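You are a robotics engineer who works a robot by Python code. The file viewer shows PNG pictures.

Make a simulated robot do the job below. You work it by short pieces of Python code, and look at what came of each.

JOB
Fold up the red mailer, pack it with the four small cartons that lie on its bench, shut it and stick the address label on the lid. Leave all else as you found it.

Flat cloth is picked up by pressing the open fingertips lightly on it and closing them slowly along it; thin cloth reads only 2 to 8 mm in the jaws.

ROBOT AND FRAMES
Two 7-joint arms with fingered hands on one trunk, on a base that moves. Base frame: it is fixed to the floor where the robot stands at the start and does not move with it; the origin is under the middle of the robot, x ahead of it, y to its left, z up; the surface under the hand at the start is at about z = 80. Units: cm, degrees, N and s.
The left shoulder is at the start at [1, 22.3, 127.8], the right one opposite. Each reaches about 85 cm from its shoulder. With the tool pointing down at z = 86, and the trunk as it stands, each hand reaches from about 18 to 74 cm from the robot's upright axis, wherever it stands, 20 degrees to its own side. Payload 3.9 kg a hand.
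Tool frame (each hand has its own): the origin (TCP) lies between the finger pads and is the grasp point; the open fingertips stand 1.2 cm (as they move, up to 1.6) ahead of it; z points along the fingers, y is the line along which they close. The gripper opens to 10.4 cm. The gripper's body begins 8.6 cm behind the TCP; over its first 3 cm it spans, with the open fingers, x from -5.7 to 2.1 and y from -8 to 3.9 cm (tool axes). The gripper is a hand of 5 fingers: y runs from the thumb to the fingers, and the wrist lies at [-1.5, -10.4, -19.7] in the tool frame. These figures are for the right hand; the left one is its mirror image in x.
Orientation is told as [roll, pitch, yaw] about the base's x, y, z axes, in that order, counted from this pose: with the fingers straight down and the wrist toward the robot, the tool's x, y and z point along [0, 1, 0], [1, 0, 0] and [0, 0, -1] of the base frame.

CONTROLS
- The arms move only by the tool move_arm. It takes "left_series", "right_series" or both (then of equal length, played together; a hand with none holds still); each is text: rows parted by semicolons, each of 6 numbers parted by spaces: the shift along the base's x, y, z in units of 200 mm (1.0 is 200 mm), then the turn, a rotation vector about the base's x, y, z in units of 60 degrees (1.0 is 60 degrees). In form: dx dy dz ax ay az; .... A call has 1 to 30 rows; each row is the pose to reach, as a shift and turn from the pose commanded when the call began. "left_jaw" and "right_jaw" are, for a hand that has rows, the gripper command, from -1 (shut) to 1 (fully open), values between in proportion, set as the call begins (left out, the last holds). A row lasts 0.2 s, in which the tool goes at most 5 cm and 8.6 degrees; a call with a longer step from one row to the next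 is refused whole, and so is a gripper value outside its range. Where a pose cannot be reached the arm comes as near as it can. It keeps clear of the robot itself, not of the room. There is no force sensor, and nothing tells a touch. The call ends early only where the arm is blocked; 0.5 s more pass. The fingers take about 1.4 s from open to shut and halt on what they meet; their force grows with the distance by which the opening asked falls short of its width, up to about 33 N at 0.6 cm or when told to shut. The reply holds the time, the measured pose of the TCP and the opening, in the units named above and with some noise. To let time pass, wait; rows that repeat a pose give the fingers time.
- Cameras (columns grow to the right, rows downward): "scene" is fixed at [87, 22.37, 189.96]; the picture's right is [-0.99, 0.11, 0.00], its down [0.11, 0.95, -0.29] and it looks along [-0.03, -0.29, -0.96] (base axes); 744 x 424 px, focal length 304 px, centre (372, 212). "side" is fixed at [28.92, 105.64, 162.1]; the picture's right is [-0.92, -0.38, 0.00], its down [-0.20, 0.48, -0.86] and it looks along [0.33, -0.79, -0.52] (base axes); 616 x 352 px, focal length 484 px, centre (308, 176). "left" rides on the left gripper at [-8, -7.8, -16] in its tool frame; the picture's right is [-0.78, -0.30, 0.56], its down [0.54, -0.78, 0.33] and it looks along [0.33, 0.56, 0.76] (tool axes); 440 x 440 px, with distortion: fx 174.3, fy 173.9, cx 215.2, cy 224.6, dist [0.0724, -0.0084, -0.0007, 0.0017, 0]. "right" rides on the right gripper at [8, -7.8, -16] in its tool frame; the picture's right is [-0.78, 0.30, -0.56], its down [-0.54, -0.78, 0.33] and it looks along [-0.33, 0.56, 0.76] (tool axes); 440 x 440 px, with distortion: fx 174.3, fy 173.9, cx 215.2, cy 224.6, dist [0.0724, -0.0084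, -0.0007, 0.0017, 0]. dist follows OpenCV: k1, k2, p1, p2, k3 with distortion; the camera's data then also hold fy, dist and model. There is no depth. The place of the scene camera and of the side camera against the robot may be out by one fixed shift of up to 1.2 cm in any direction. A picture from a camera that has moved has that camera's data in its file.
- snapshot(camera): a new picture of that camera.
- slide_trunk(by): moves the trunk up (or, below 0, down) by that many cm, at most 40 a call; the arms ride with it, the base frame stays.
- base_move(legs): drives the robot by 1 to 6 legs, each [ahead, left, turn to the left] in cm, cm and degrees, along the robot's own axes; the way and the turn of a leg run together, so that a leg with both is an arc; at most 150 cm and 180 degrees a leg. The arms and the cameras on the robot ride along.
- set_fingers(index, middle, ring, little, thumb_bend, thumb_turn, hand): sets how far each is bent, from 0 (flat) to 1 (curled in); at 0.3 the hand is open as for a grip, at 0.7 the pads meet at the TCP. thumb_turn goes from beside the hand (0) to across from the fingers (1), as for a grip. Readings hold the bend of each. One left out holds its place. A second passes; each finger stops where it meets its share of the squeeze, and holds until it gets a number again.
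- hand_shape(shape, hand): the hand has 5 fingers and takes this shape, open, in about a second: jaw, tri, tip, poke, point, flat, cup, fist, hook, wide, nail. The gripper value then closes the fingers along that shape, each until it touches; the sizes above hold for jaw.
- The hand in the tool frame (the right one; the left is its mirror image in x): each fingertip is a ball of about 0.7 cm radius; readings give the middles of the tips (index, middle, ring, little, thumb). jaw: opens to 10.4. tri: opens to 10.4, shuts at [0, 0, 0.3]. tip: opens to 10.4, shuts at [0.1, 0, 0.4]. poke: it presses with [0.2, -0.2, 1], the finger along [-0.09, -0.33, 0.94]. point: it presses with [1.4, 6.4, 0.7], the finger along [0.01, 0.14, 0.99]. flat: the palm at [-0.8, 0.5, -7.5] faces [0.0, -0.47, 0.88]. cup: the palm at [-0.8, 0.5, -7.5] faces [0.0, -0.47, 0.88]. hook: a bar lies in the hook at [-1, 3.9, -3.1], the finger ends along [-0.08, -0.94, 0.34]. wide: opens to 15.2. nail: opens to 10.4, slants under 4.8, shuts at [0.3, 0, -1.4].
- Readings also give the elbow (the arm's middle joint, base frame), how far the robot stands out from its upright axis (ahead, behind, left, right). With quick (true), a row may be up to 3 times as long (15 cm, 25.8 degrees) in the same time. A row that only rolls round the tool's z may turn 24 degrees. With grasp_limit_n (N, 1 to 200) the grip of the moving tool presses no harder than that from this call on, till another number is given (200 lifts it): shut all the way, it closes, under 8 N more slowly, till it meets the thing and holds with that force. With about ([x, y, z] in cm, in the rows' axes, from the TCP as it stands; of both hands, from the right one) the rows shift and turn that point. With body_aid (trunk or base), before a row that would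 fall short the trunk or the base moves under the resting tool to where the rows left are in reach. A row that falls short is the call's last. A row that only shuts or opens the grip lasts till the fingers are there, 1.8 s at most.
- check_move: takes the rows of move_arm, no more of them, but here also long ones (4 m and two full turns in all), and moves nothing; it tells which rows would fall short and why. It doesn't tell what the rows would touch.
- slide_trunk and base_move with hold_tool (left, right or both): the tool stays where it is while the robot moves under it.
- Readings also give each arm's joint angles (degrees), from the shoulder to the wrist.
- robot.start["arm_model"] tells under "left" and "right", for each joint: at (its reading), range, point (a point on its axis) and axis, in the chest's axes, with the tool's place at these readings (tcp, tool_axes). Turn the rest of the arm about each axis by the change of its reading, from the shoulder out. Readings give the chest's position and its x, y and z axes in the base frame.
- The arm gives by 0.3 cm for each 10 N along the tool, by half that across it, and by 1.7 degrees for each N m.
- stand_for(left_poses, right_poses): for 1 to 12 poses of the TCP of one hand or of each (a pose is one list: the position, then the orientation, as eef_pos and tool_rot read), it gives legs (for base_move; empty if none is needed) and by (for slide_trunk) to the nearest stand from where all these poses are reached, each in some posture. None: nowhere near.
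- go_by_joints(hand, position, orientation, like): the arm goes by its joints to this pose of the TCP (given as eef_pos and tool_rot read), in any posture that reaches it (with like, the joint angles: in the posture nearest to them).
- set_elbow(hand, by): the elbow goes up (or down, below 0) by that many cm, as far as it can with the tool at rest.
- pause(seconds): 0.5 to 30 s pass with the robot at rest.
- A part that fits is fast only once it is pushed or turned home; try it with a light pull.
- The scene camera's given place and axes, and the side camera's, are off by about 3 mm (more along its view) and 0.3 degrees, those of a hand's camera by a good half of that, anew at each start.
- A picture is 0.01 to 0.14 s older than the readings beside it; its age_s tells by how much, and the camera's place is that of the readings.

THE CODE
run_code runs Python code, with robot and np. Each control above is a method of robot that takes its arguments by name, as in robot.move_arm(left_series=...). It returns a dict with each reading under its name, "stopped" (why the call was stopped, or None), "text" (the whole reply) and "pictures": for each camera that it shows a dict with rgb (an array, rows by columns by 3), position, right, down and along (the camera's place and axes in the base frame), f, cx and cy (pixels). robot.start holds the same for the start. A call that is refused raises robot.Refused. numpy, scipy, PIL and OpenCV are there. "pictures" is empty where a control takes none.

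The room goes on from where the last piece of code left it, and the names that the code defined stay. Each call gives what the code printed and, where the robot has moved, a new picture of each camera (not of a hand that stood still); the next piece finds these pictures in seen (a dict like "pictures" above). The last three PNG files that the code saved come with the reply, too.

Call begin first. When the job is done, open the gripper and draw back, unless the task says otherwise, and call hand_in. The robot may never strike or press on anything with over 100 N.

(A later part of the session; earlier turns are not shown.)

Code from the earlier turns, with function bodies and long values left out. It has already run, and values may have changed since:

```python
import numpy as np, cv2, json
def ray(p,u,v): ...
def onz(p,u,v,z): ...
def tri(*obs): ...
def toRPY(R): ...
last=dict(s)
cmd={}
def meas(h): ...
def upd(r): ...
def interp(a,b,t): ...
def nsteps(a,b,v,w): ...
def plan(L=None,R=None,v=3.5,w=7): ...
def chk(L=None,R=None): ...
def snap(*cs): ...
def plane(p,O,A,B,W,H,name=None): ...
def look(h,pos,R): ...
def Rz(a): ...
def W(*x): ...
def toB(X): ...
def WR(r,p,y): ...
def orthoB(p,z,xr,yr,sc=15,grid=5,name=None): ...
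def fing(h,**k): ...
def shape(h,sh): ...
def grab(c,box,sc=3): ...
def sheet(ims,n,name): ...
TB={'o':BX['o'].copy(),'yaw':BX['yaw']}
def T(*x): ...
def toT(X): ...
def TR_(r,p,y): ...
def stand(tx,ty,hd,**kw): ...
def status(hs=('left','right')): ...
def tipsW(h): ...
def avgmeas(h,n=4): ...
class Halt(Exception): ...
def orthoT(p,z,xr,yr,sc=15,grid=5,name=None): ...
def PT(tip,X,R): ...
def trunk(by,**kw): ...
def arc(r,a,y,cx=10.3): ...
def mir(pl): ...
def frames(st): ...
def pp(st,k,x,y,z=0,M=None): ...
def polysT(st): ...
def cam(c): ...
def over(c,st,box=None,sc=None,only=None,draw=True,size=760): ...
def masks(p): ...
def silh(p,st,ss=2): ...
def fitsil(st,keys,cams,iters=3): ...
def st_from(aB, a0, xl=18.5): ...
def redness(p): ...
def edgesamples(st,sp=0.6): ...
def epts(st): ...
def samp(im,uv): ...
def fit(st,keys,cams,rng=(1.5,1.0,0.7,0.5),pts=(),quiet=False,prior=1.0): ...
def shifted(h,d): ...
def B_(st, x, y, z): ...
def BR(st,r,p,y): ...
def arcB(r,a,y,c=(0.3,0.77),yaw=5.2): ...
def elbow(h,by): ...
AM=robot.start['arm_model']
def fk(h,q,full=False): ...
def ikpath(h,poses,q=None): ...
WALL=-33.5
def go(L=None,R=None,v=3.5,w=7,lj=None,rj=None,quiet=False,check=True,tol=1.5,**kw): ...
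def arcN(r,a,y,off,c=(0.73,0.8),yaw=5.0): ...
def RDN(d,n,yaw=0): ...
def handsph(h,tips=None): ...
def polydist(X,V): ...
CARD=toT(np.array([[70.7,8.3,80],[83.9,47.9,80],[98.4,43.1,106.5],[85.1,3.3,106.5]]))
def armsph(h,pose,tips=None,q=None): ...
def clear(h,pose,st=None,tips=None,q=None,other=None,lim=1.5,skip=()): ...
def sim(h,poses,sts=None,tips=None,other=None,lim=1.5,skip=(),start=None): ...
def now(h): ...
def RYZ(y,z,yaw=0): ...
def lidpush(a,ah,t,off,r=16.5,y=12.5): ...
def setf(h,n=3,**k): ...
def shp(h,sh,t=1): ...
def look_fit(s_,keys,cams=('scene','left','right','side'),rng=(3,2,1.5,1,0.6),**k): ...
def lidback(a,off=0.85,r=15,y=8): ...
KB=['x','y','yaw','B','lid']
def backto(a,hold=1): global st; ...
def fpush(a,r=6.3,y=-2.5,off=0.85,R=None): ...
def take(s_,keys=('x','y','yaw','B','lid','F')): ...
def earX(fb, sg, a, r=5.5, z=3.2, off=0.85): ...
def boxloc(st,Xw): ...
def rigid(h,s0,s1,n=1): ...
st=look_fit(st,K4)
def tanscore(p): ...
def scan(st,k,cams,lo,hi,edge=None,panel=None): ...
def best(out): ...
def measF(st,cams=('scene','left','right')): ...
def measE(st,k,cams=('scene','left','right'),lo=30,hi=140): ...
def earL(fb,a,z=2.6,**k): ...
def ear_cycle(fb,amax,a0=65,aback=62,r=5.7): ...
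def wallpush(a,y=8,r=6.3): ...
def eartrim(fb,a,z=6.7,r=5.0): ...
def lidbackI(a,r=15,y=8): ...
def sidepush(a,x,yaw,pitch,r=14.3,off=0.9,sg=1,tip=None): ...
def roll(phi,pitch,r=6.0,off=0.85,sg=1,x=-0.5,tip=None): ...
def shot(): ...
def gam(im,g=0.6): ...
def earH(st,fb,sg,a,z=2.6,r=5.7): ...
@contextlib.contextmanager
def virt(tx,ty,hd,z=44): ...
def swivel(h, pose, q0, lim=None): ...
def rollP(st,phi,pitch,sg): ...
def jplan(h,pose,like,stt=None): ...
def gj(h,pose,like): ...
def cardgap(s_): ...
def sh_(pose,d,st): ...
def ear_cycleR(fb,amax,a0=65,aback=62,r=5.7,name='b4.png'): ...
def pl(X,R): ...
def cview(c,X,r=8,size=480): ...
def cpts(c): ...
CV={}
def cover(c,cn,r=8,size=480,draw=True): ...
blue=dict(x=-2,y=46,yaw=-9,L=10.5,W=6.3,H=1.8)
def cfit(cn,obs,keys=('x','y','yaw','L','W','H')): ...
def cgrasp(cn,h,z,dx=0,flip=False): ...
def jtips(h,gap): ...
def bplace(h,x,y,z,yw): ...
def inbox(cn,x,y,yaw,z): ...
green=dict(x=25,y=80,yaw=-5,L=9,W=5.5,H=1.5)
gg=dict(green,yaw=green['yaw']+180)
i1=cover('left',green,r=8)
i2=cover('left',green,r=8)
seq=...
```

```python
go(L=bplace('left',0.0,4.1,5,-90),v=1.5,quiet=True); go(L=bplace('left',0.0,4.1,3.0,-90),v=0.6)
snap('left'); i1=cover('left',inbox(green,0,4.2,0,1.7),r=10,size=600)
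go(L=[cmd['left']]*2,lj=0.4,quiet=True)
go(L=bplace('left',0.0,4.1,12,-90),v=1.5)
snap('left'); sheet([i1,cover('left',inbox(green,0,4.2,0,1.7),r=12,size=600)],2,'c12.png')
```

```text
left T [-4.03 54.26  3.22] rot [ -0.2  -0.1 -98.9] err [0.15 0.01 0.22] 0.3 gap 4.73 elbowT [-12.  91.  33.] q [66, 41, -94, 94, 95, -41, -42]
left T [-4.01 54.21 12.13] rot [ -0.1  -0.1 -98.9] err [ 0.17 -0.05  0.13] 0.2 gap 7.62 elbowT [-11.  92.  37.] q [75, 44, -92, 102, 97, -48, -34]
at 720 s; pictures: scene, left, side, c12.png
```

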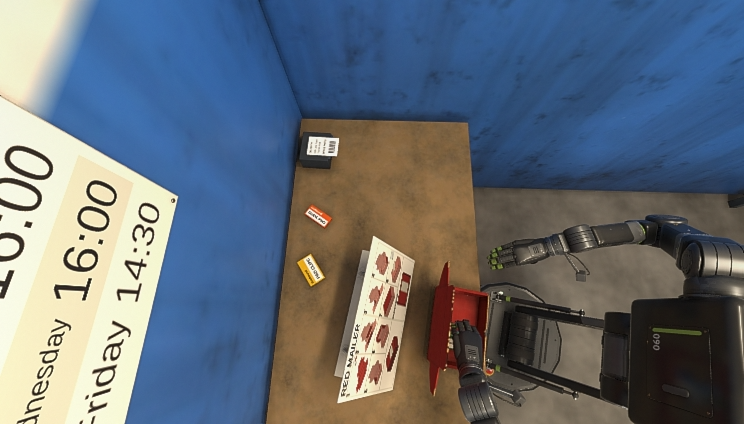

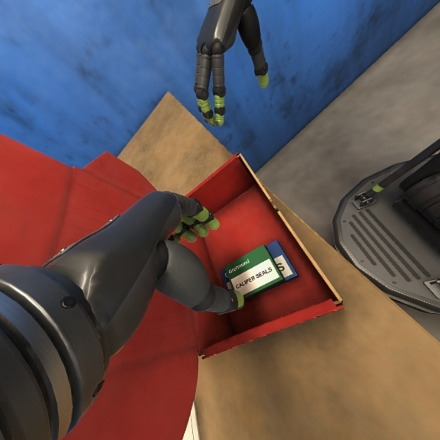

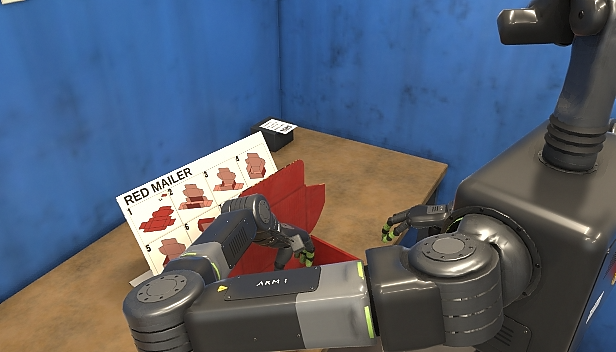

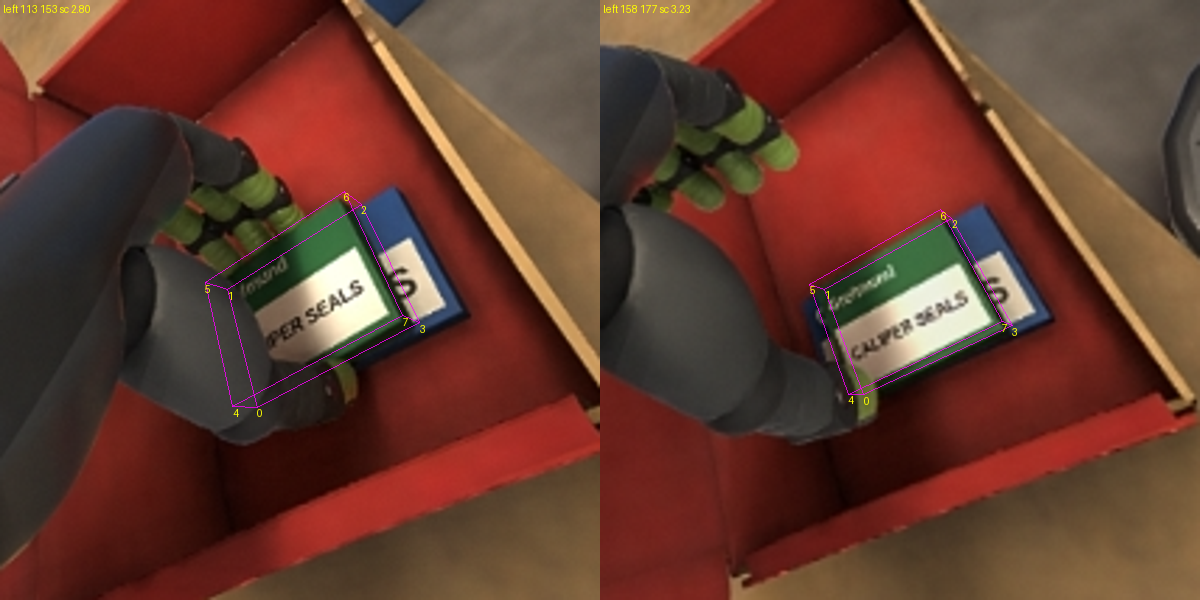

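```python
def rloc(X,pose=None):
    x,y,h=pose or last['robot x, y, heading']; return (Rz(-h)@(np.array(X)-[x,y,80])).round(1)
X,e=tri((cam('scene'),637,301),(cam('side'),457,187)); print('chest corner',rloc(X),e)
# earlier stand T(-50.28,29.82), heading -25.5
b=T(-50.28,29.82,0); pose=(b[0],b[1],-25.5+TB['yaw'])
def onlat(p,u,v,lat):
    d=ray(p,u,v); n=Rz(pose[2])@np.array([0,1,0]); t=(lat-(p['position']-b)@n)/(d@n); return rloc(p['position']+t*d,pose)
for nm,u,v,lat in (('hub',524,298,10),('hub front',501,290,10),('chest bottom front',497,228,15),('chest bottom back',575,272,15),('chest top front',517,112,15)): print(nm,onlat(cam('side'),u,v,lat))
print(np.array(AM['right']['point']),AM['right']['at'])
yellow=dict(x=45.5,y=33,yaw=-53,L=10.3,W=5.7,H=1.5); orange=dict(x=44.5,y=12.5,yaw=-27,L=9.3,W=4.3,H=1.5)
print('card foot',toT(onz(cam('scene'),363,250,80)),toT(onz(cam('scene'),335,375,80)),toT(onz(cam('side'),128,282,80)))
sheet([cover('scene',yellow,r=14,size=600),cover('scene',orange,r=9,size=600)],2,'c13.png')
```

```text
chest corner [ 16.  -10.1  38.3] [2.4125857522400858, 2.4125857522400875]
hub [-1.1 10.  13.9]
hub front [ 3.7 10.  12.2]
chest bottom front [ 4.9 15.  29.1]
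chest bottom back [-9.7 15.  29.6]
chest top front [ 6.4 15.  51.2]
[[  3.9  -15.27  -0.07]
 [  3.9  -22.22  -0.06]
 [  7.15 -27.18  -7.9 ]
 [ 16.45 -39.13 -25.23]
 [ 24.59 -40.46 -19.78]
 [ 39.43 -41.02  -5.56]
 [ 42.74 -41.02  -9.95]] [22.48, 30.28, 12.49, 107.39, 32.33, -96.71, -1.58]
card foot [27.46 24.87  0.  ] [35.23 65.94  0.  ] [36.11 65.6   0.  ]
at 720 s; pictures: c13.png
```

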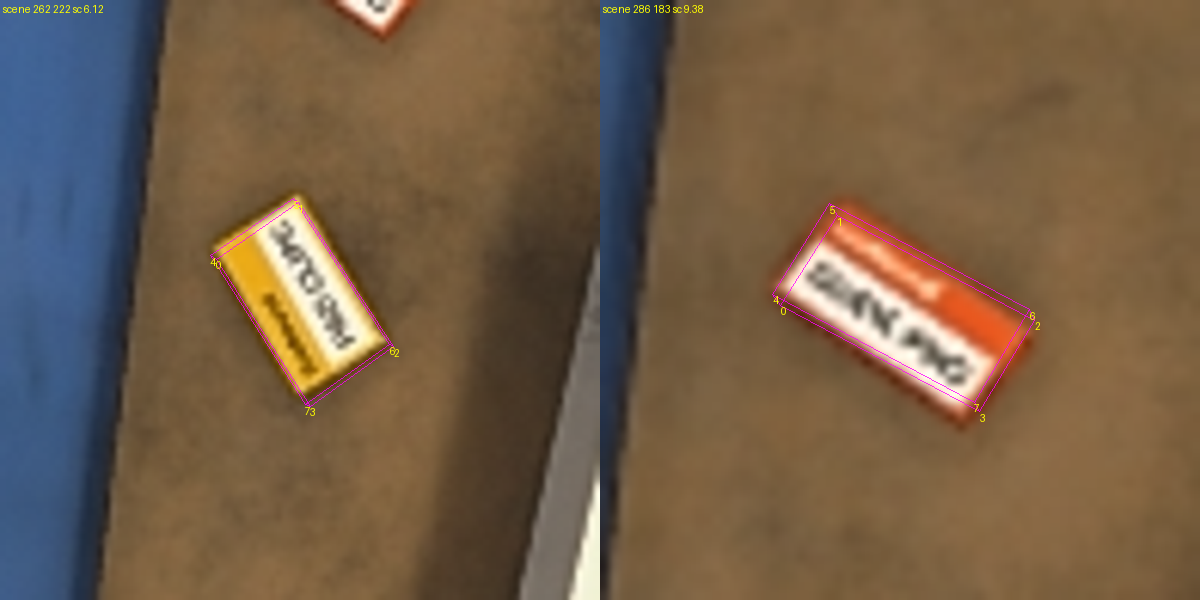

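```python
def rpose():
    x,y,h=last['robot x, y, heading']; X=toT([x,y,80]); return X[0],X[1],h-TB['yaw']
def rel(a,l,z,r=0,p=0,yw=0):
    x,y,h=rpose(); X=np.array([x,y,0])+Rz(h)@[a,l,z]; return (T(X),TR_(r,p,yw+h))
def simbase(poses,lim=6,s_=None):
    s_=s_ or st; x0,y0,h0=rpose(); prev=(x0,y0,h0)
    for ps in poses:
        for t in (0.33,0.66,1):
            x,y,h=[a+(b-a)*t for a,b in zip(prev,ps)]; out=[]
            for hd in('left','right'):
                nm,X,r=now(hd); X=(X-[x0,y0,0])@Rz(h-h0).T+[x,y,0]
                D={'card':polydist(X,CARD)-r,'wall':X[:,1]-WALL-r,'table':np.where(X[:,0]>-14.3,X[:,2],np.hypot(X[:,0]+14.3,np.maximum(X[:,2],0)))-r}
                D['box']=np.min([polydist(X,V) for V in polysT(s_).values()],0)-r
                out+=['%s %s:%s %.1f'%(hd[0],k,nm[d.argmin()],d.min()) for k,d in D.items() if d.min()<lim]
            print(round(x),round(y),round(h),out)
        prev=ps
w=[(B_(st,-6,6,16),BR(st,0,0,-65))]
sim('left',w,st,other=now('right'),lim=3); go(L=w)
simbase([(-62,42,rpose()[2])])
```

```text
0 q [79, 55, -94, 127, 65, -48, 19] e0.00 el [-14.  97.  40.] 
left T [-9.37 57.14 16.01] rot [  0.2  -0.2 -73.9] err [0.04 0.12 0.01] 0.3 gap 7.62 elbowT [-14.  98.  39.] q [77, 55, -92, 128, 65, -49, 18]
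-51 52 -14 []
-57 47 -14 []
-62 42 -14 []
at 724 s; pictures: scene, left, side
```

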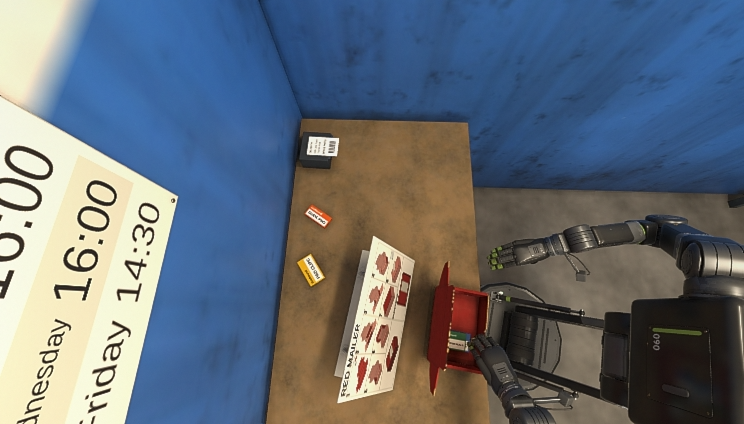

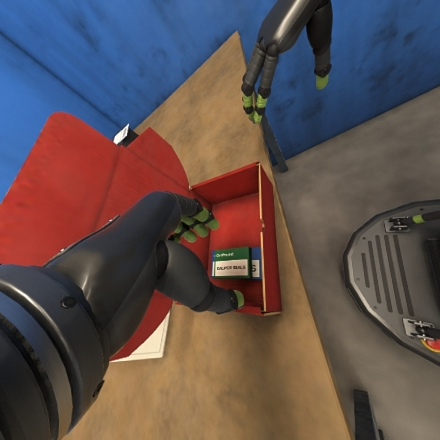

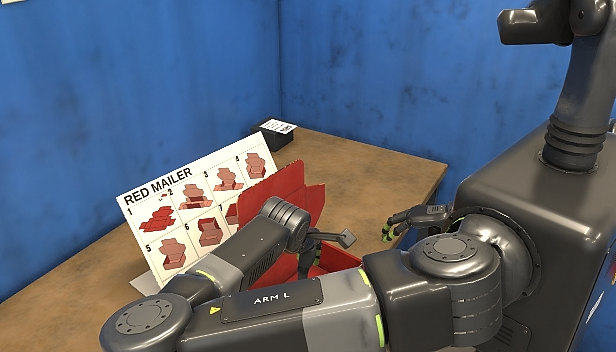

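```python
stand(-62,40,rpose()[2]); status()
w=[rel(33,18,8,0,-10,-30),rel(26,27,-2,0,-10,-5)]
sim('left',w,st,other=now('right'),lim=4); go(L=w)
w=[(T(-22,8,12),TR_(0,-10,15)),(T(-8,8,16),TR_(0,0,15))]
sim('right',w,st,other=now('left'),lim=4); chk(R=w)
```

```text
stop None robot at T [-62.3  39.6] -14.399999999999999 out [42.5, 33.2, 54.3, 47.3]
left T [-25.17  40.46  16.21] rot [  0.2   0.2 -74. ] err [0. 0. 0.] 0.0 gap 7.62 elbowT [-30.  81.  39.] q [77, 55, -92, 127, 65, -49, 18]
right T [-36.7   12.76   7.99] rot [  0.1 -18.1  13.4] err [0. 0. 0.] 0.0 gap 9.66 elbowT [-81.   3.  19.] q [-27, 32, -2, 136, 32, -48, -4]
0 q [47, 71, -89, 135, 7, -43, 65] e0.00 el [-39.  88.  35.] 
1 q [21, 73, -89, 128, -32, -55, 104] e0.00 el [-44.  90.  33.] 
left T [-30.36  59.24  -2.05] rot [ -0.3 -10.3 -19.5] err [ 0.04 -0.05 -0.05] 0.4 gap 7.62 elbowT [-44.  90.  33.] q [20, 73, -88, 127, -33, -54, 105]
0 q [15, 33, -14, 113, 42, -69, -3] e0.00 el [-62.  -1.  18.] 
1 q [48, 20, -26, 77, 41, -78, -8] e0.00 el [-46.   2.  25.] 
every row is in reach
right fingertips at the last pose, as now bent (base frame): [[57.1, -8.3, 95.7], [57.5, -10.0, 95.6], [57.8, -11.7, 96.0], [57.6, -13.1, 97.8], [45.7, -10.4, 95.9]]
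at 730 s; pictures: scene, right, left, side
```

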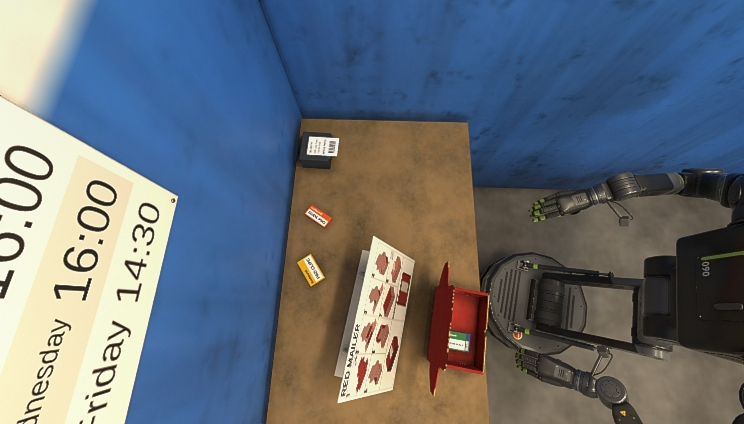

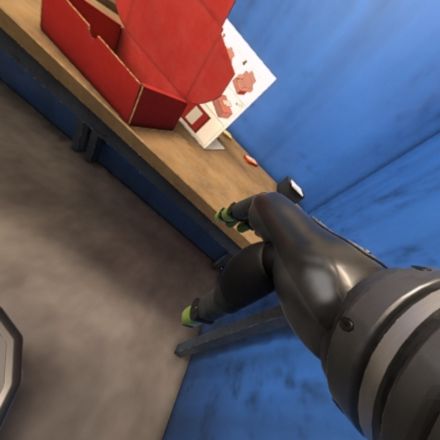

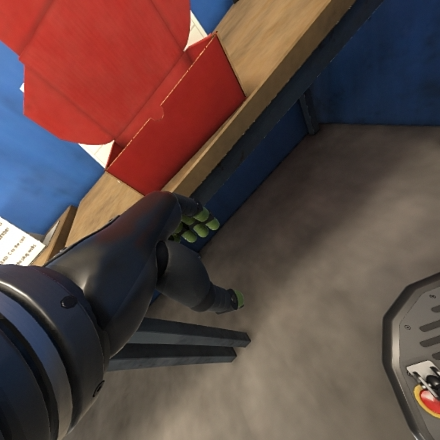

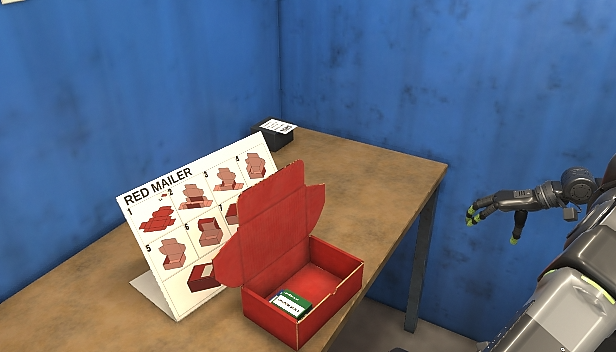

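```python
go(R=w,quiet=True)
x,y,h=rpose(); stand(x,y,60,hold_tool='right'); status()
print(last['stands out'])
w=[(T(3,18,16),TR_(0,0,10))]
sim('right',w,st,other=now('left'),lim=5); chk(R=w)
```

```text
stop None robot at T [-62.02  39.99] 58.4 out [32.3, 33.2, 59.8, 70.6]
left T [-71.77  75.54  -2.04] rot [ -0.2 -10.2  53.6] err [0. 0. 0.] 0.0 gap 7.62 elbowT [-105.   72.   34.] q [20, 73, -88, 127, -32, -54, 105]
right T [-8.78  6.84 15.96] rot [ 0.1 -0.1 14. ] err [0. 0. 0.] 0.0 gap 9.66 elbowT [-45.   5.  22.] q [-43, 14, 92, 117, 62, -84, -14]
[32.3, 33.2, 59.8, 70.6]
0 q [-32, 33, 71, 110, 43, -84, 8] e0.00 el [-33.   7.  22.] 
every row is in reach
right fingertips at the last pose, as now bent (base frame): [[69.5, -0.4, 95.8], [69.8, -2.1, 95.7], [70.0, -3.8, 96.1], [69.6, -5.2, 97.9], [58.0, -1.4, 96.0]]
at 747 s; pictures: scene, right, left, side
```

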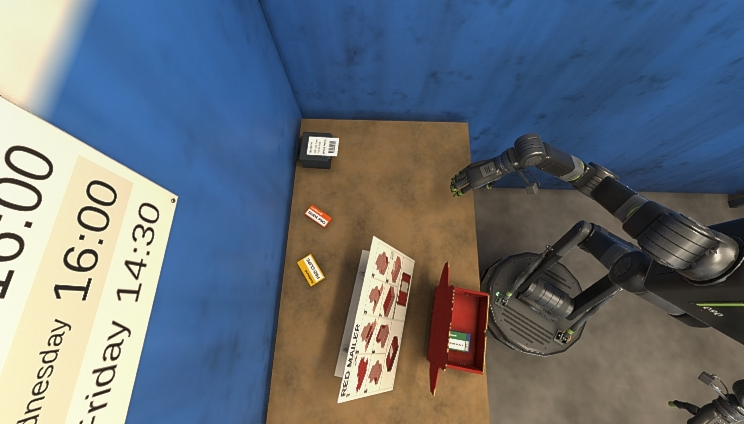

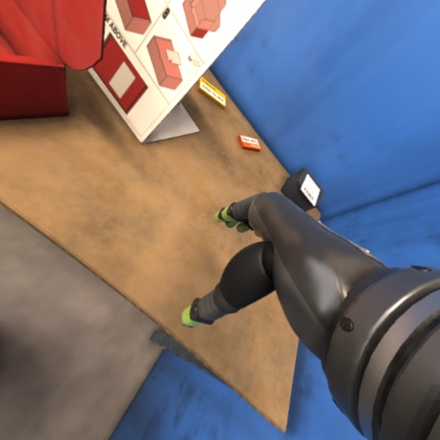

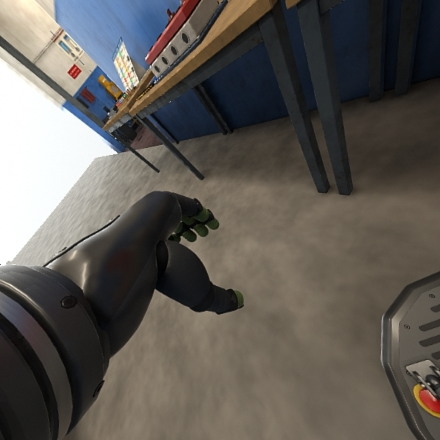

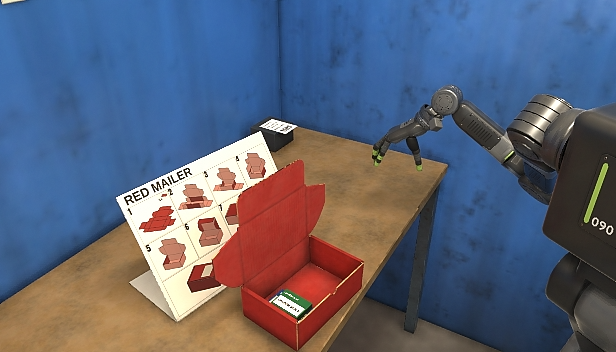

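```python
orange.update(x=44.4,y=12.6,yaw=-28,L=9.0,W=4.7,H=1.5); yellow.update(x=45.6,y=32.9,yaw=-52,L=10.2,W=5.7,H=1.5)
def gR(cn,z): return cgrasp(cn,'right',z)
seqY=[(T(26,3,14),TR_(0,0,20)),(T(42,16,12),TR_(0,0,35)),gR(yellow,8),gR(yellow,1.25)]
seqO=[gR(orange,8),gR(orange,1.25)]
seqB=[(T(20,12,14),TR_(0,0,50)),(T(-3,18,15),TR_(0,0,70)),(T(-8,36,15),TR_(0,0,81)),bplace('right',0,-4,12,90),bplace('right',0,-4,1.6,90)]
for sx,sy,hd,z in((-35,15,60,36),(-36,18,65,36),(-35,18,70,40)):
    print('---',sx,sy,hd,z)
    with virt(sx,sy,hd,z):
        sim('right',seqY+[gR(yellow,8),(T(42,16,12),TR_(0,0,35))]+seqO,st,start=fk('right',np.array(last['right_joint angles'])),lim=3)
```

```text
--- -35 15 60 36
0 q [-33, 40, 69, 125, 49, -94, 18] e0.00 el [ -2. -17.  15.] 
1 q [-7, 70, 25, 83, 62, -67, 10] e0.00 el [ 12. -11.  25.] 
2 q [49, 53, -22, 54, 47, -63, 6] e0.00 el [15.  6. 24.] 
3 q [45, 49, -22, 47, 48, -54, 3] e0.00 el [14.  7. 22.] table:midT 0.1,idxT 0.2,thT 0.4
4 q [49, 53, -22, 54, 48, -63, 6] e0.00 el [15.  6. 24.] 
5 q [-18, 77, 27, 83, 68, -60, 13] e0.00 el [ 12. -12.  29.] 
6 q [-3, 76, 11, 60, 96, -60, -39] e0.00 el [ 13. -10.  28.] 
7 q [4, 69, 4, 55, 94, -56, -46] e0.00 el [13. -8. 25.] table:midT 0.1,idxT 0.2,thT 0.4
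--- -36 18 65 36
0 q [-39, 34, 82, 122, 53, -93, 10] e0.00 el [ -4. -14.  15.] 
1 q [-23, 63, 49, 83, 60, -72, 1] e0.00 el [10. -7. 23.] 
2 q [35, 65, -17, 60, 57, -60, 7] e0.00 el [15.  6. 25.] 
3 q [31, 60, -17, 54, 57, -52, 5] e0.00 el [14.  7. 23.] table:midT 0.1,idxT 0.2,thT 0.4
4 q [35, 65, -17, 60, 57, -60, 7] e0.00 el [15.  6. 25.] 
5 q [-27, 64, 50, 83, 62, -70, 2] e0.00 el [10. -8. 24.] 
6 q [-19, 68, 43, 58, 86, -70, -45] e0.00 el [12. -6. 25.] 
7 q [-13, 64, 33, 52, 87, -63, -52] e0.00 el [11. -5. 23.] table:midT 0.1,idxT 0.2,thT 0.4
--- -35 18 70 40
0 q [-40, 22, 85, 123, 51, -89, 4] e0.00 el [ -7. -11.  17.] 
1 q [-24, 51, 59, 86, 53, -74, -4] e0.00 el [ 9. -5. 22.] 
2 q [12, 60, 11, 65, 50, -61, 6] e0.00 el [15.  6. 25.] 
3 q [13, 55, 9, 58, 48, -53, 2] e0.00 el [14.  8. 22.] table:midT 0.1,idxT 0.2,thT 0.4
4 q [12, 60, 11, 65, 50, -61, 6] e0.00 el [15.  6. 25.] 
5 q [-30, 53, 59, 86, 57, -70, -2] e0.00 el [ 9. -6. 24.] 
6 q [-27, 58, 57, 61, 80, -71, -48] e0.00 el [11. -4. 25.] 
7 q [-20, 56, 48, 53, 80, -65, -56] e0.00 el [11. -3. 23.] table:midT 0.1,idxT 0.2,thT 0.4
at 747 s; pictures: none, as the robot has not moved
```

```python
x,y,h=rpose()
go(R=(T(-3,14,16),TR_(0,0,5)),quiet=True)
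simbase([(x,y,70),(-49,29,70)])
stand(x,y,70); stand(-49,29,70); status()
w=[(T(12,10,15),TR_(0,0,15))]
sim('right',w,st,other=now('left'),lim=5); go(R=w)
simbase([(-36,18,70)])
```

```text
-62 40 62 []
-62 40 66 []
-62 40 70 ['r box:palm 3.0']
-58 36 70 ['r card:idxT 5.4']
-53 33 70 ['r card:idxT 4.9']
-49 29 70 []
stop None robot at T [-62.25  39.31] 70.3 out [32.2, 33.2, 59.8, 71.8]
stop None robot at T [-48.93  29.3 ] 70.2 out [32.2, 33.2, 59.7, 71.9]
left T [-65.46  62.65  -2.05] rot [ -0.1 -10.2  65.2] err [0. 0. 0.] 0.0 gap 7.62 elbowT [-97.  52.  34.] q [20, 73, -88, 127, -32, -54, 105]
right T [14.31 16.17 16.02] rot [-0.2  0.  16.7] err [0. 0. 0.] 0.0 gap 9.66 elbowT [-20.   2.  20.] q [-36, 23, 79, 120, 44, -86, 8]
0 q [-40, 16, 87, 119, 50, -84, 0] e0.00 el [-24.   0.  20.] 
right T [11.89 10.08 14.96] rot [-0.1 -0.1 14.9] err [-0.11  0.08 -0.04] 0.2 gap 9.66 elbowT [-24.   0.  21.] q [-40, 16, 87, 119, 50, -83, 0]
-45 26 70 []
-40 22 70 []
-36 18 70 []
at 755 s; pictures: scene, right, left, side
```

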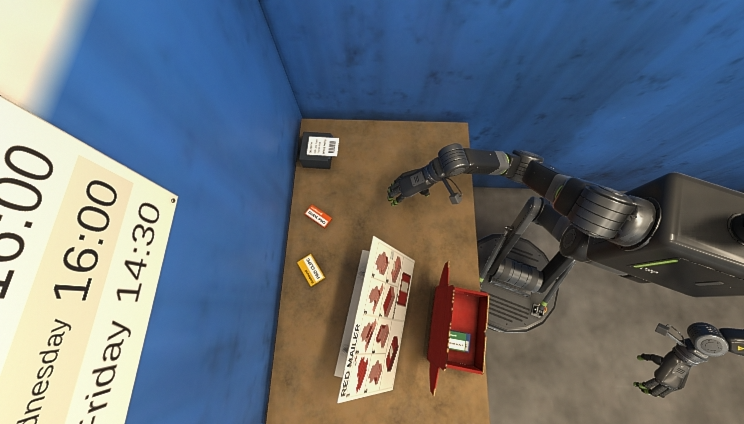

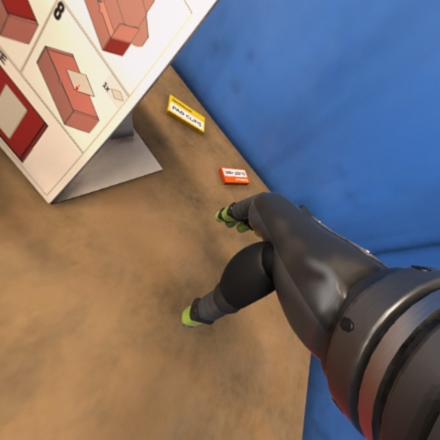

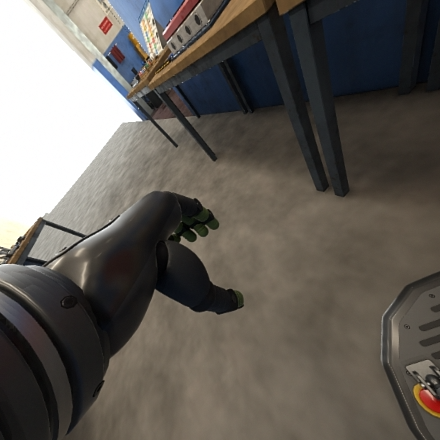

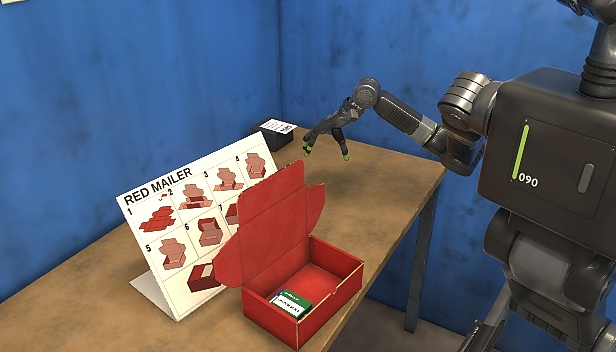

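```python
stand(-36,18,70); status()
take(look_fit(st,KB),KB)
seqY=[(T(34,8,14),TR_(0,0,28)),(T(43,20,11),TR_(0,0,35)),(T(44,29,8),TR_(0,0,38)),gR(yellow,1.25)]
sim('right',seqY,st,lim=3); chk(R=seqY)
```

```text
stop None robot at T [-35.55  18.1 ] 70.1 out [32.2, 33.2, 59.7, 71.7]
left T [-52.39  51.34  -2.05] rot [ -0.2 -10.2  65.2] err [0. 0. 0.] 0.0 gap 7.62 elbowT [-84.  41.  33.] q [20, 73, -88, 127, -32, -54, 105]
right T [25.11 -1.31 14.99] rot [-0.1  0.  14.9] err [0. 0. 0.] 0.0 gap 9.66 elbowT [-11. -11.  21.] q [-40, 16, 87, 119, 49, -83, 0]
fit n [254, 335] rms 0.68 x=-4.1(0.0) y=49.9(0.0) yaw=-9.4(0.1) B=86.3(0.4) lid=2.6(0.6)
0 q [-33, 34, 73, 104, 49, -79, -3] e0.00 el [-0. -8. 22.] 
1 q [-15, 50, 48, 78, 48, -67, -5] e0.00 el [ 9. -1. 25.] 
2 q [3, 53, 27, 68, 45, -61, -2] e0.00 el [12.  5. 25.] 
3 q [18, 48, 15, 49, 42, -50, -8] e0.00 el [12. 11. 24.] card:fore 3.6 | table:midT 0.1,idxT 0.2,thT 0.4
every row is in reach
right fingertips at the last pose, as now bent (base frame): [[112.3, 11.4, 81.0], [113.3, 10.0, 80.9], [114.3, 8.6, 81.3], [114.6, 7.2, 83.1], [102.6, 5.0, 81.2]]
at 760 s; pictures: scene, right, left, side
```

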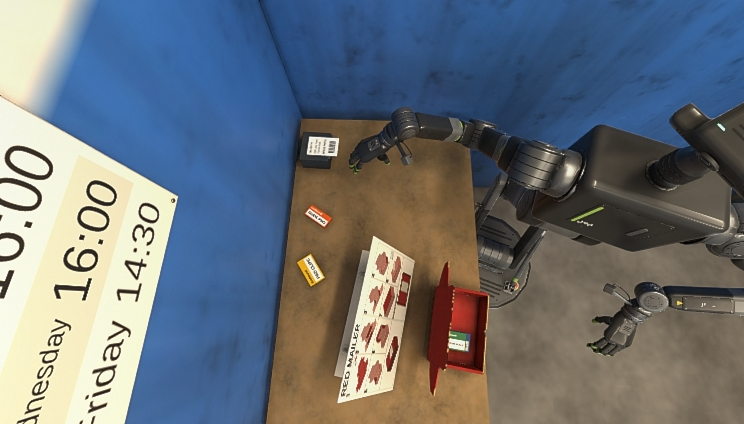

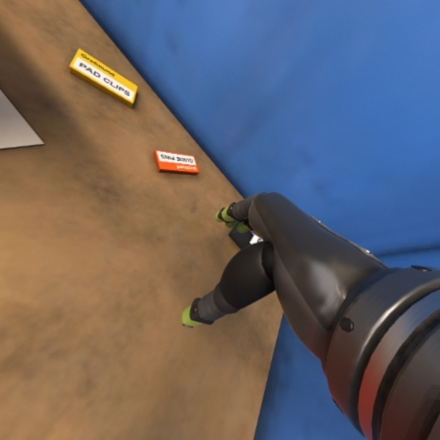

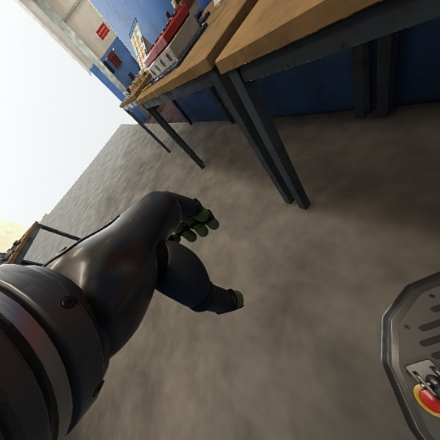

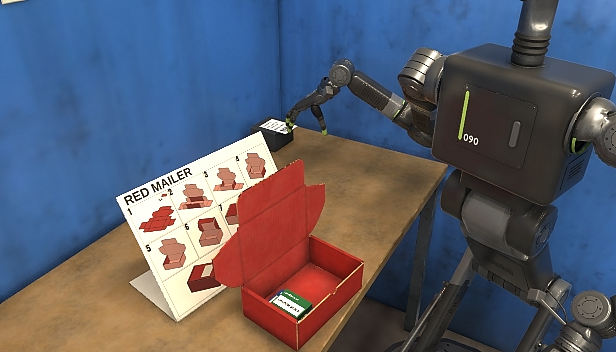

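```python
trunk(-4,hold_tool='right')
go(R=seqY[:2],rj=0.65)
snap('right','scene'); oi=cover('right',orange,r=7,size=600); CVo=CV['right']
sim('right',seqY[2:],st,lim=3)
sheet([cover('right',yellow,r=8,size=600),cover('scene',yellow,r=8,size=600),oi],3,'c14.png')
```

```text
trunk None [24.38, 1.74, 120.31] [-31.5, 7.7] [[0.463, 0.8861, -0.0206], [-0.8863, 0.4631, 0.0001], [0.0096, 0.0182, 0.9998]]
left T [-52.36  51.32  -6.05] rot [ -0.2 -10.2  65.2] err [0. 0. 0.] 0.0 gap 7.62 elbowT [-85.  35.  27.] q [-13, 69, -50, 128, -30, -48, 92]
right T [25.12 -1.41 15.04] rot [-0.2  0.  14.9] err [0. 0. 0.] 0.0 gap 9.66 elbowT [ -9. -12.  18.] q [-42, 19, 92, 121, 54, -88, 3]
  elbow y -5.3 pred -5.6;right T [42.87 19.98 10.87] rot [-0.1  0.3 35. ] err [-0.13 -0.02 -0.13] 0.3 gap 8.79 elbowT [10. -2. 23.] q [-20, 55, 51, 82, 52, -70, -1]
0 q [-3, 60, 27, 72, 52, -62, 4] e0.00 el [13.  3. 24.] 
1 q [14, 55, 11, 57, 48, -53, 0] e0.00 el [13.  8. 22.] table:idxT -0.2,thT 0.0,midT 0.1
at 766 s; pictures: scene, right, left, side, c14.png
```

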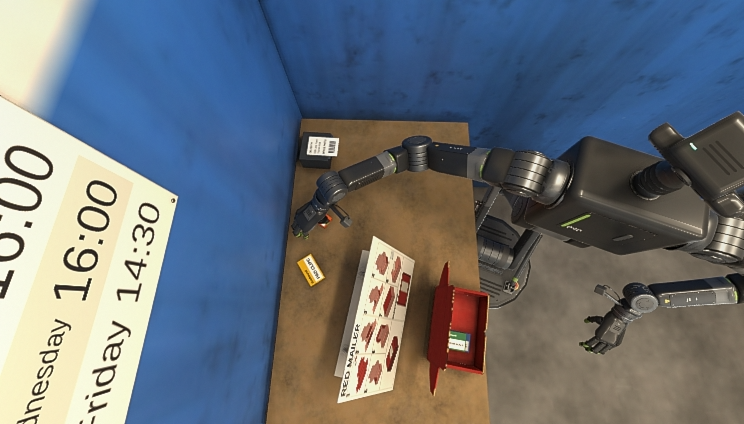

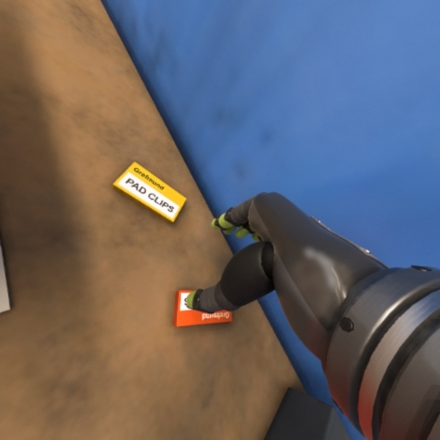

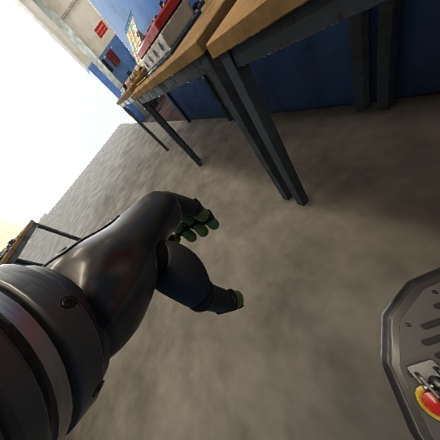

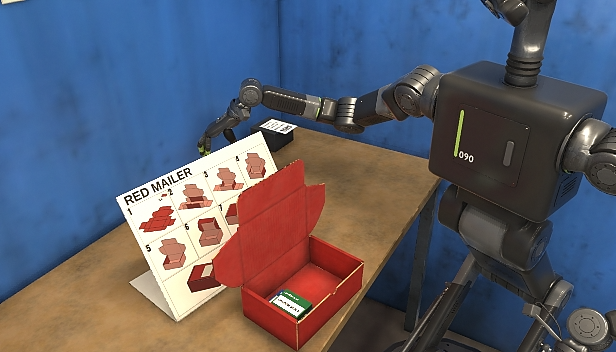

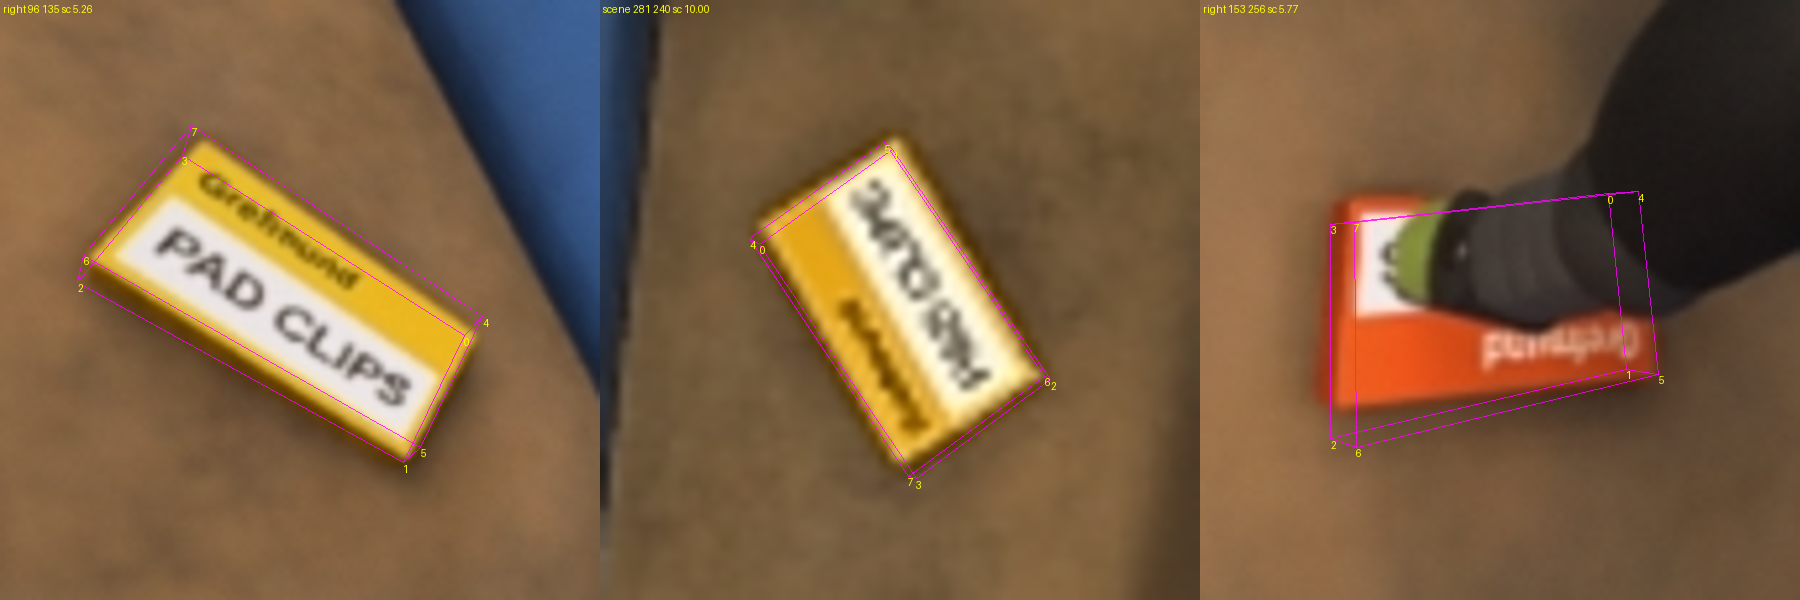

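```python
yellow['H']=1.4
cfit(yellow,[('right',7,200,137),('right',6,85,260),('right',2,80,282),('right',1,402,473),('right',5,412,458),('right',4,480,333),('scene',4,152,222),('scene',5,293,130),('scene',6,443,382),('scene',7,297,470)],keys=('x','y','yaw','L','W'))
orange['H']=1.4
cfit(orange,[(CVo,3,132,200),(CVo,2,117,405),(CVo,7,152,197),(CVo,6,137,410),(CVo,5,455,378)],keys=('x','y','yaw','L','W'))
go(R=[(T(44,29,8),TR_(0,0,38)),gR(yellow,5)],v=2.5)
print(clear('right',meas('right'),st,None,last['right_joint angles'],lim=1))
sim('right',[gR(yellow,1.25)],st)
snap('right'); cover('right',yellow,r=8,size=600).save('c15.png')
```

```text
{'x': 45.54, 'y': 32.63, 'yaw': -54.58, 'L': 10.2, 'W': 5.66, 'H': 1.4} rms 0.45
{'x': 44.49, 'y': 12.84, 'yaw': -33.22, 'L': 9.36, 'W': 4.53, 'H': 1.4} rms 0.13
right T [45.35 32.97  4.97] rot [-0.1  0.1 35.6] err [ 0.04  0.01 -0.03] 0.2 gap 8.93 elbowT [14.  7. 23.] q [11, 57, 13, 63, 46, -58, 6]

0 q [13, 55, 11, 58, 46, -53, 4] e0.00 el [13.  8. 22.] table:idxT -0.1,thT 0.1,midT 0.2
at 769 s; pictures: scene, right, side, c15.png
```

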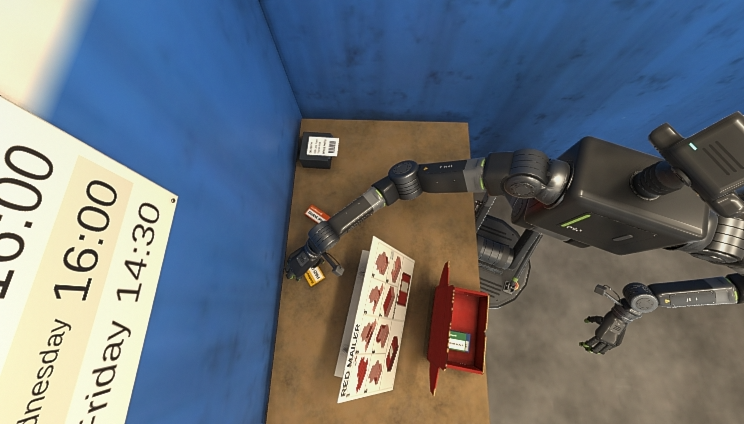

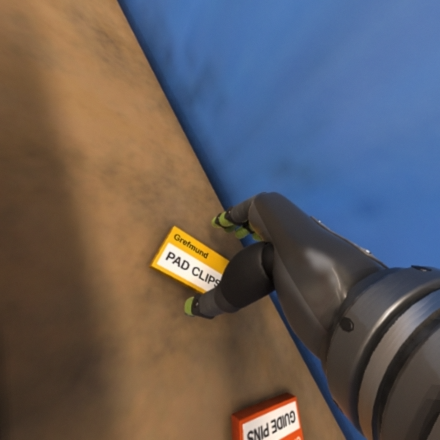

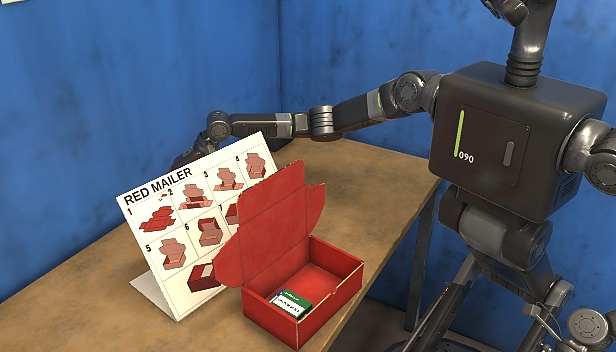

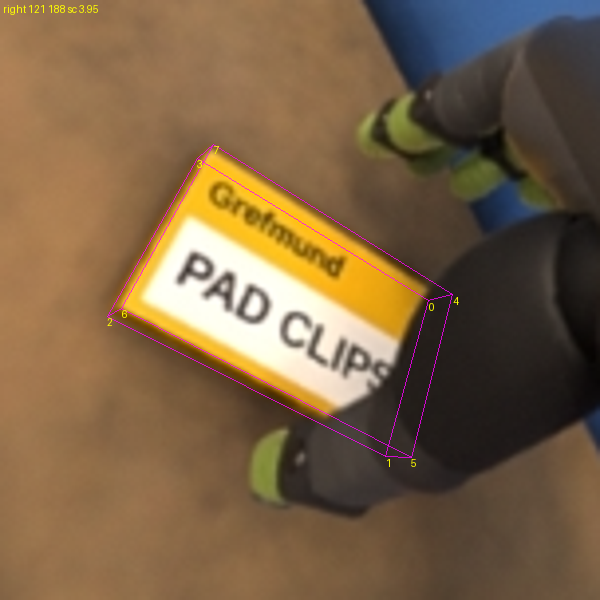

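```python
go(R=gR(yellow,1.3),v=1.2,rj=0.55)
go(R=[cmd['right']]*2,rj=-1,grasp_limit_n=15,quiet=True); upd(robot.pause(seconds=0.5)); status(['right']); print(last['right_fingertips'],toT(tipsW('right')))
snap('right'); i1=cover('right',yellow,r=8,size=600)
go(R=gR(yellow,5),v=1.2); snap('right')
sheet([i1,cover('right',dict(yellow,z=3.7),r=8,size=600)],2,'c16.png')
```

```text
right T [45.11 33.13  1.31] rot [-0.1  0.1 35.6] err [-0.2   0.17  0.01] 0.2 gap 8.19 elbowT [13.  8. 22.] q [12, 55, 12, 59, 46, -53, 4]
right T [45.12 33.11  1.32] rot [-0.1  0.1 35.6] err [-0.18  0.15  0.02] 0.2 gap 4.86 elbowT [13.  8. 22.] q [12, 55, 12, 59, 46, -53, 4]
[[0.58, 3.13, 0.36], [-1.1, 3.1, 0.38], [-2.85, 3.04, -0.01], [-4.37, 2.66, -1.18], [0.14, -3.5, 0.28]] [[47.33 35.4   0.95]
 [48.28 34.02  0.94]
 [49.25 32.56  1.33]
 [49.83 31.11  2.5 ]
 [42.2  31.19  1.05]]
right T [45.25 32.98  4.93] rot [-0.   0.1 35.4] err [-0.05  0.02 -0.07] 0.1 gap 4.87 elbowT [14.  7. 24.] q [11, 57, 13, 63, 46, -58, 6]
at 774 s; pictures: scene, right, side, c16.png
```

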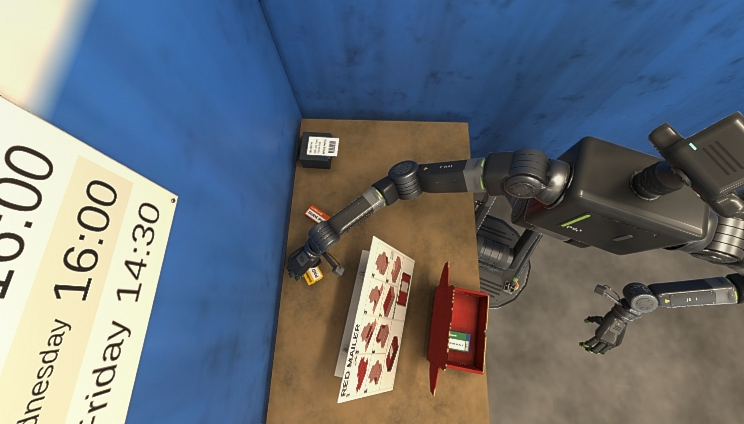

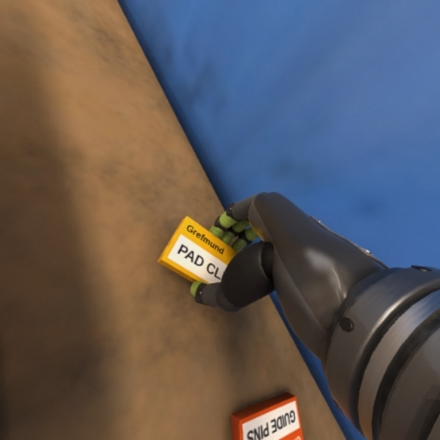

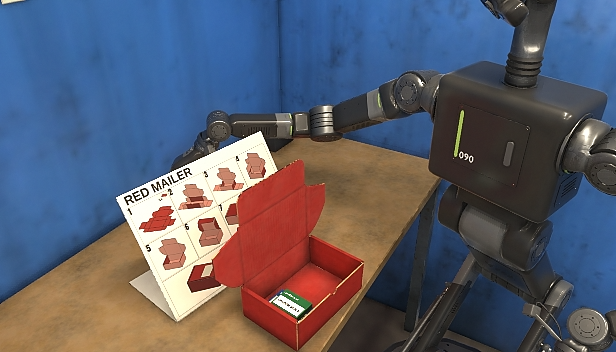

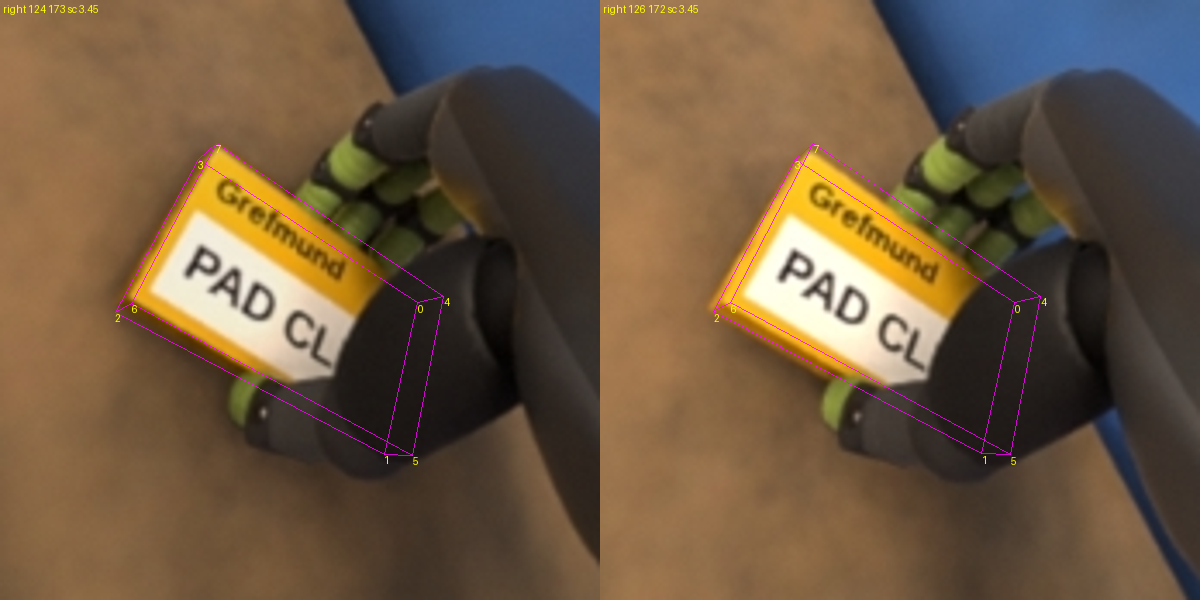

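```python
go(R=[(T(44,29,8),TR_(0,0,38)),(T(43,20,11),TR_(0,0,35)),(T(35,7,14),TR_(0,0,30)),(T(29,1,14),TR_(0,0,30))],v=2.5,quiet=True); status(['right'])
simbase([(-56,27,70)])
seqB=[(T(-1,16,14),TR_(0,0,55)),(T(-9,30,14),TR_(0,0,78)),(B_(st,-2,-8,14),BR(st,0,0,90)),bplace('right',0.4,-4.2,12,90),bplace('right',0.4,-4.2,1.65,90)]
with virt(-56,27,70,40):
    sim('right',seqB,st,start=fk('right',np.array(last['right_joint angles'])),lim=3)
```

```text
right T [28.83  1.09 13.94] rot [ 0.1 -0.2 30.1] err [-0.17  0.09 -0.06] 0.2 gap 4.84 elbowT [ -5. -12.  19.] q [-42, 26, 88, 110, 62, -84, -11]
-42 21 70 []
-49 24 70 []
-56 27 70 []
0 q [-44, 20, 85, 125, 74, -89, -23] e0.00 el [-30.  -4.  18.] 
1 q [-39, 28, 64, 139, 72, -89, -16] e0.00 el [-24.  -1.  18.] 
2 q [-21, 47, 37, 130, 62, -83, 0] e0.00 el [-14.   6.  19.] 
3 q [-14, 50, 27, 121, 60, -78, -1] e0.00 el [-12.   8.  20.] lid:palm 2.3,lit1 2.5,lit2 2.8 | tuck:palm 2.8
4 q [-18, 42, 20, 113, 52, -65, -10] e0.00 el [-16.   7.  17.] table:midT 0.5,idxT 0.5,thT 0.6 | base:midT 0.3,idxT 0.3,thT 0.3 | B:palm 2.1,lit1 2.3,lit2 2.5 | lid:palm 2.1,lit1 2.3,house 2.9 | eFR:th1 2.5,th2 2.8 | eBR:th1 2.8 | wR:house 1.9 | sR:th1 2.7 | pR:th1 2.0 | iR:th1 2.0,th2 2.5,thT 2.7
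at 778 s; pictures: scene, right, side
```

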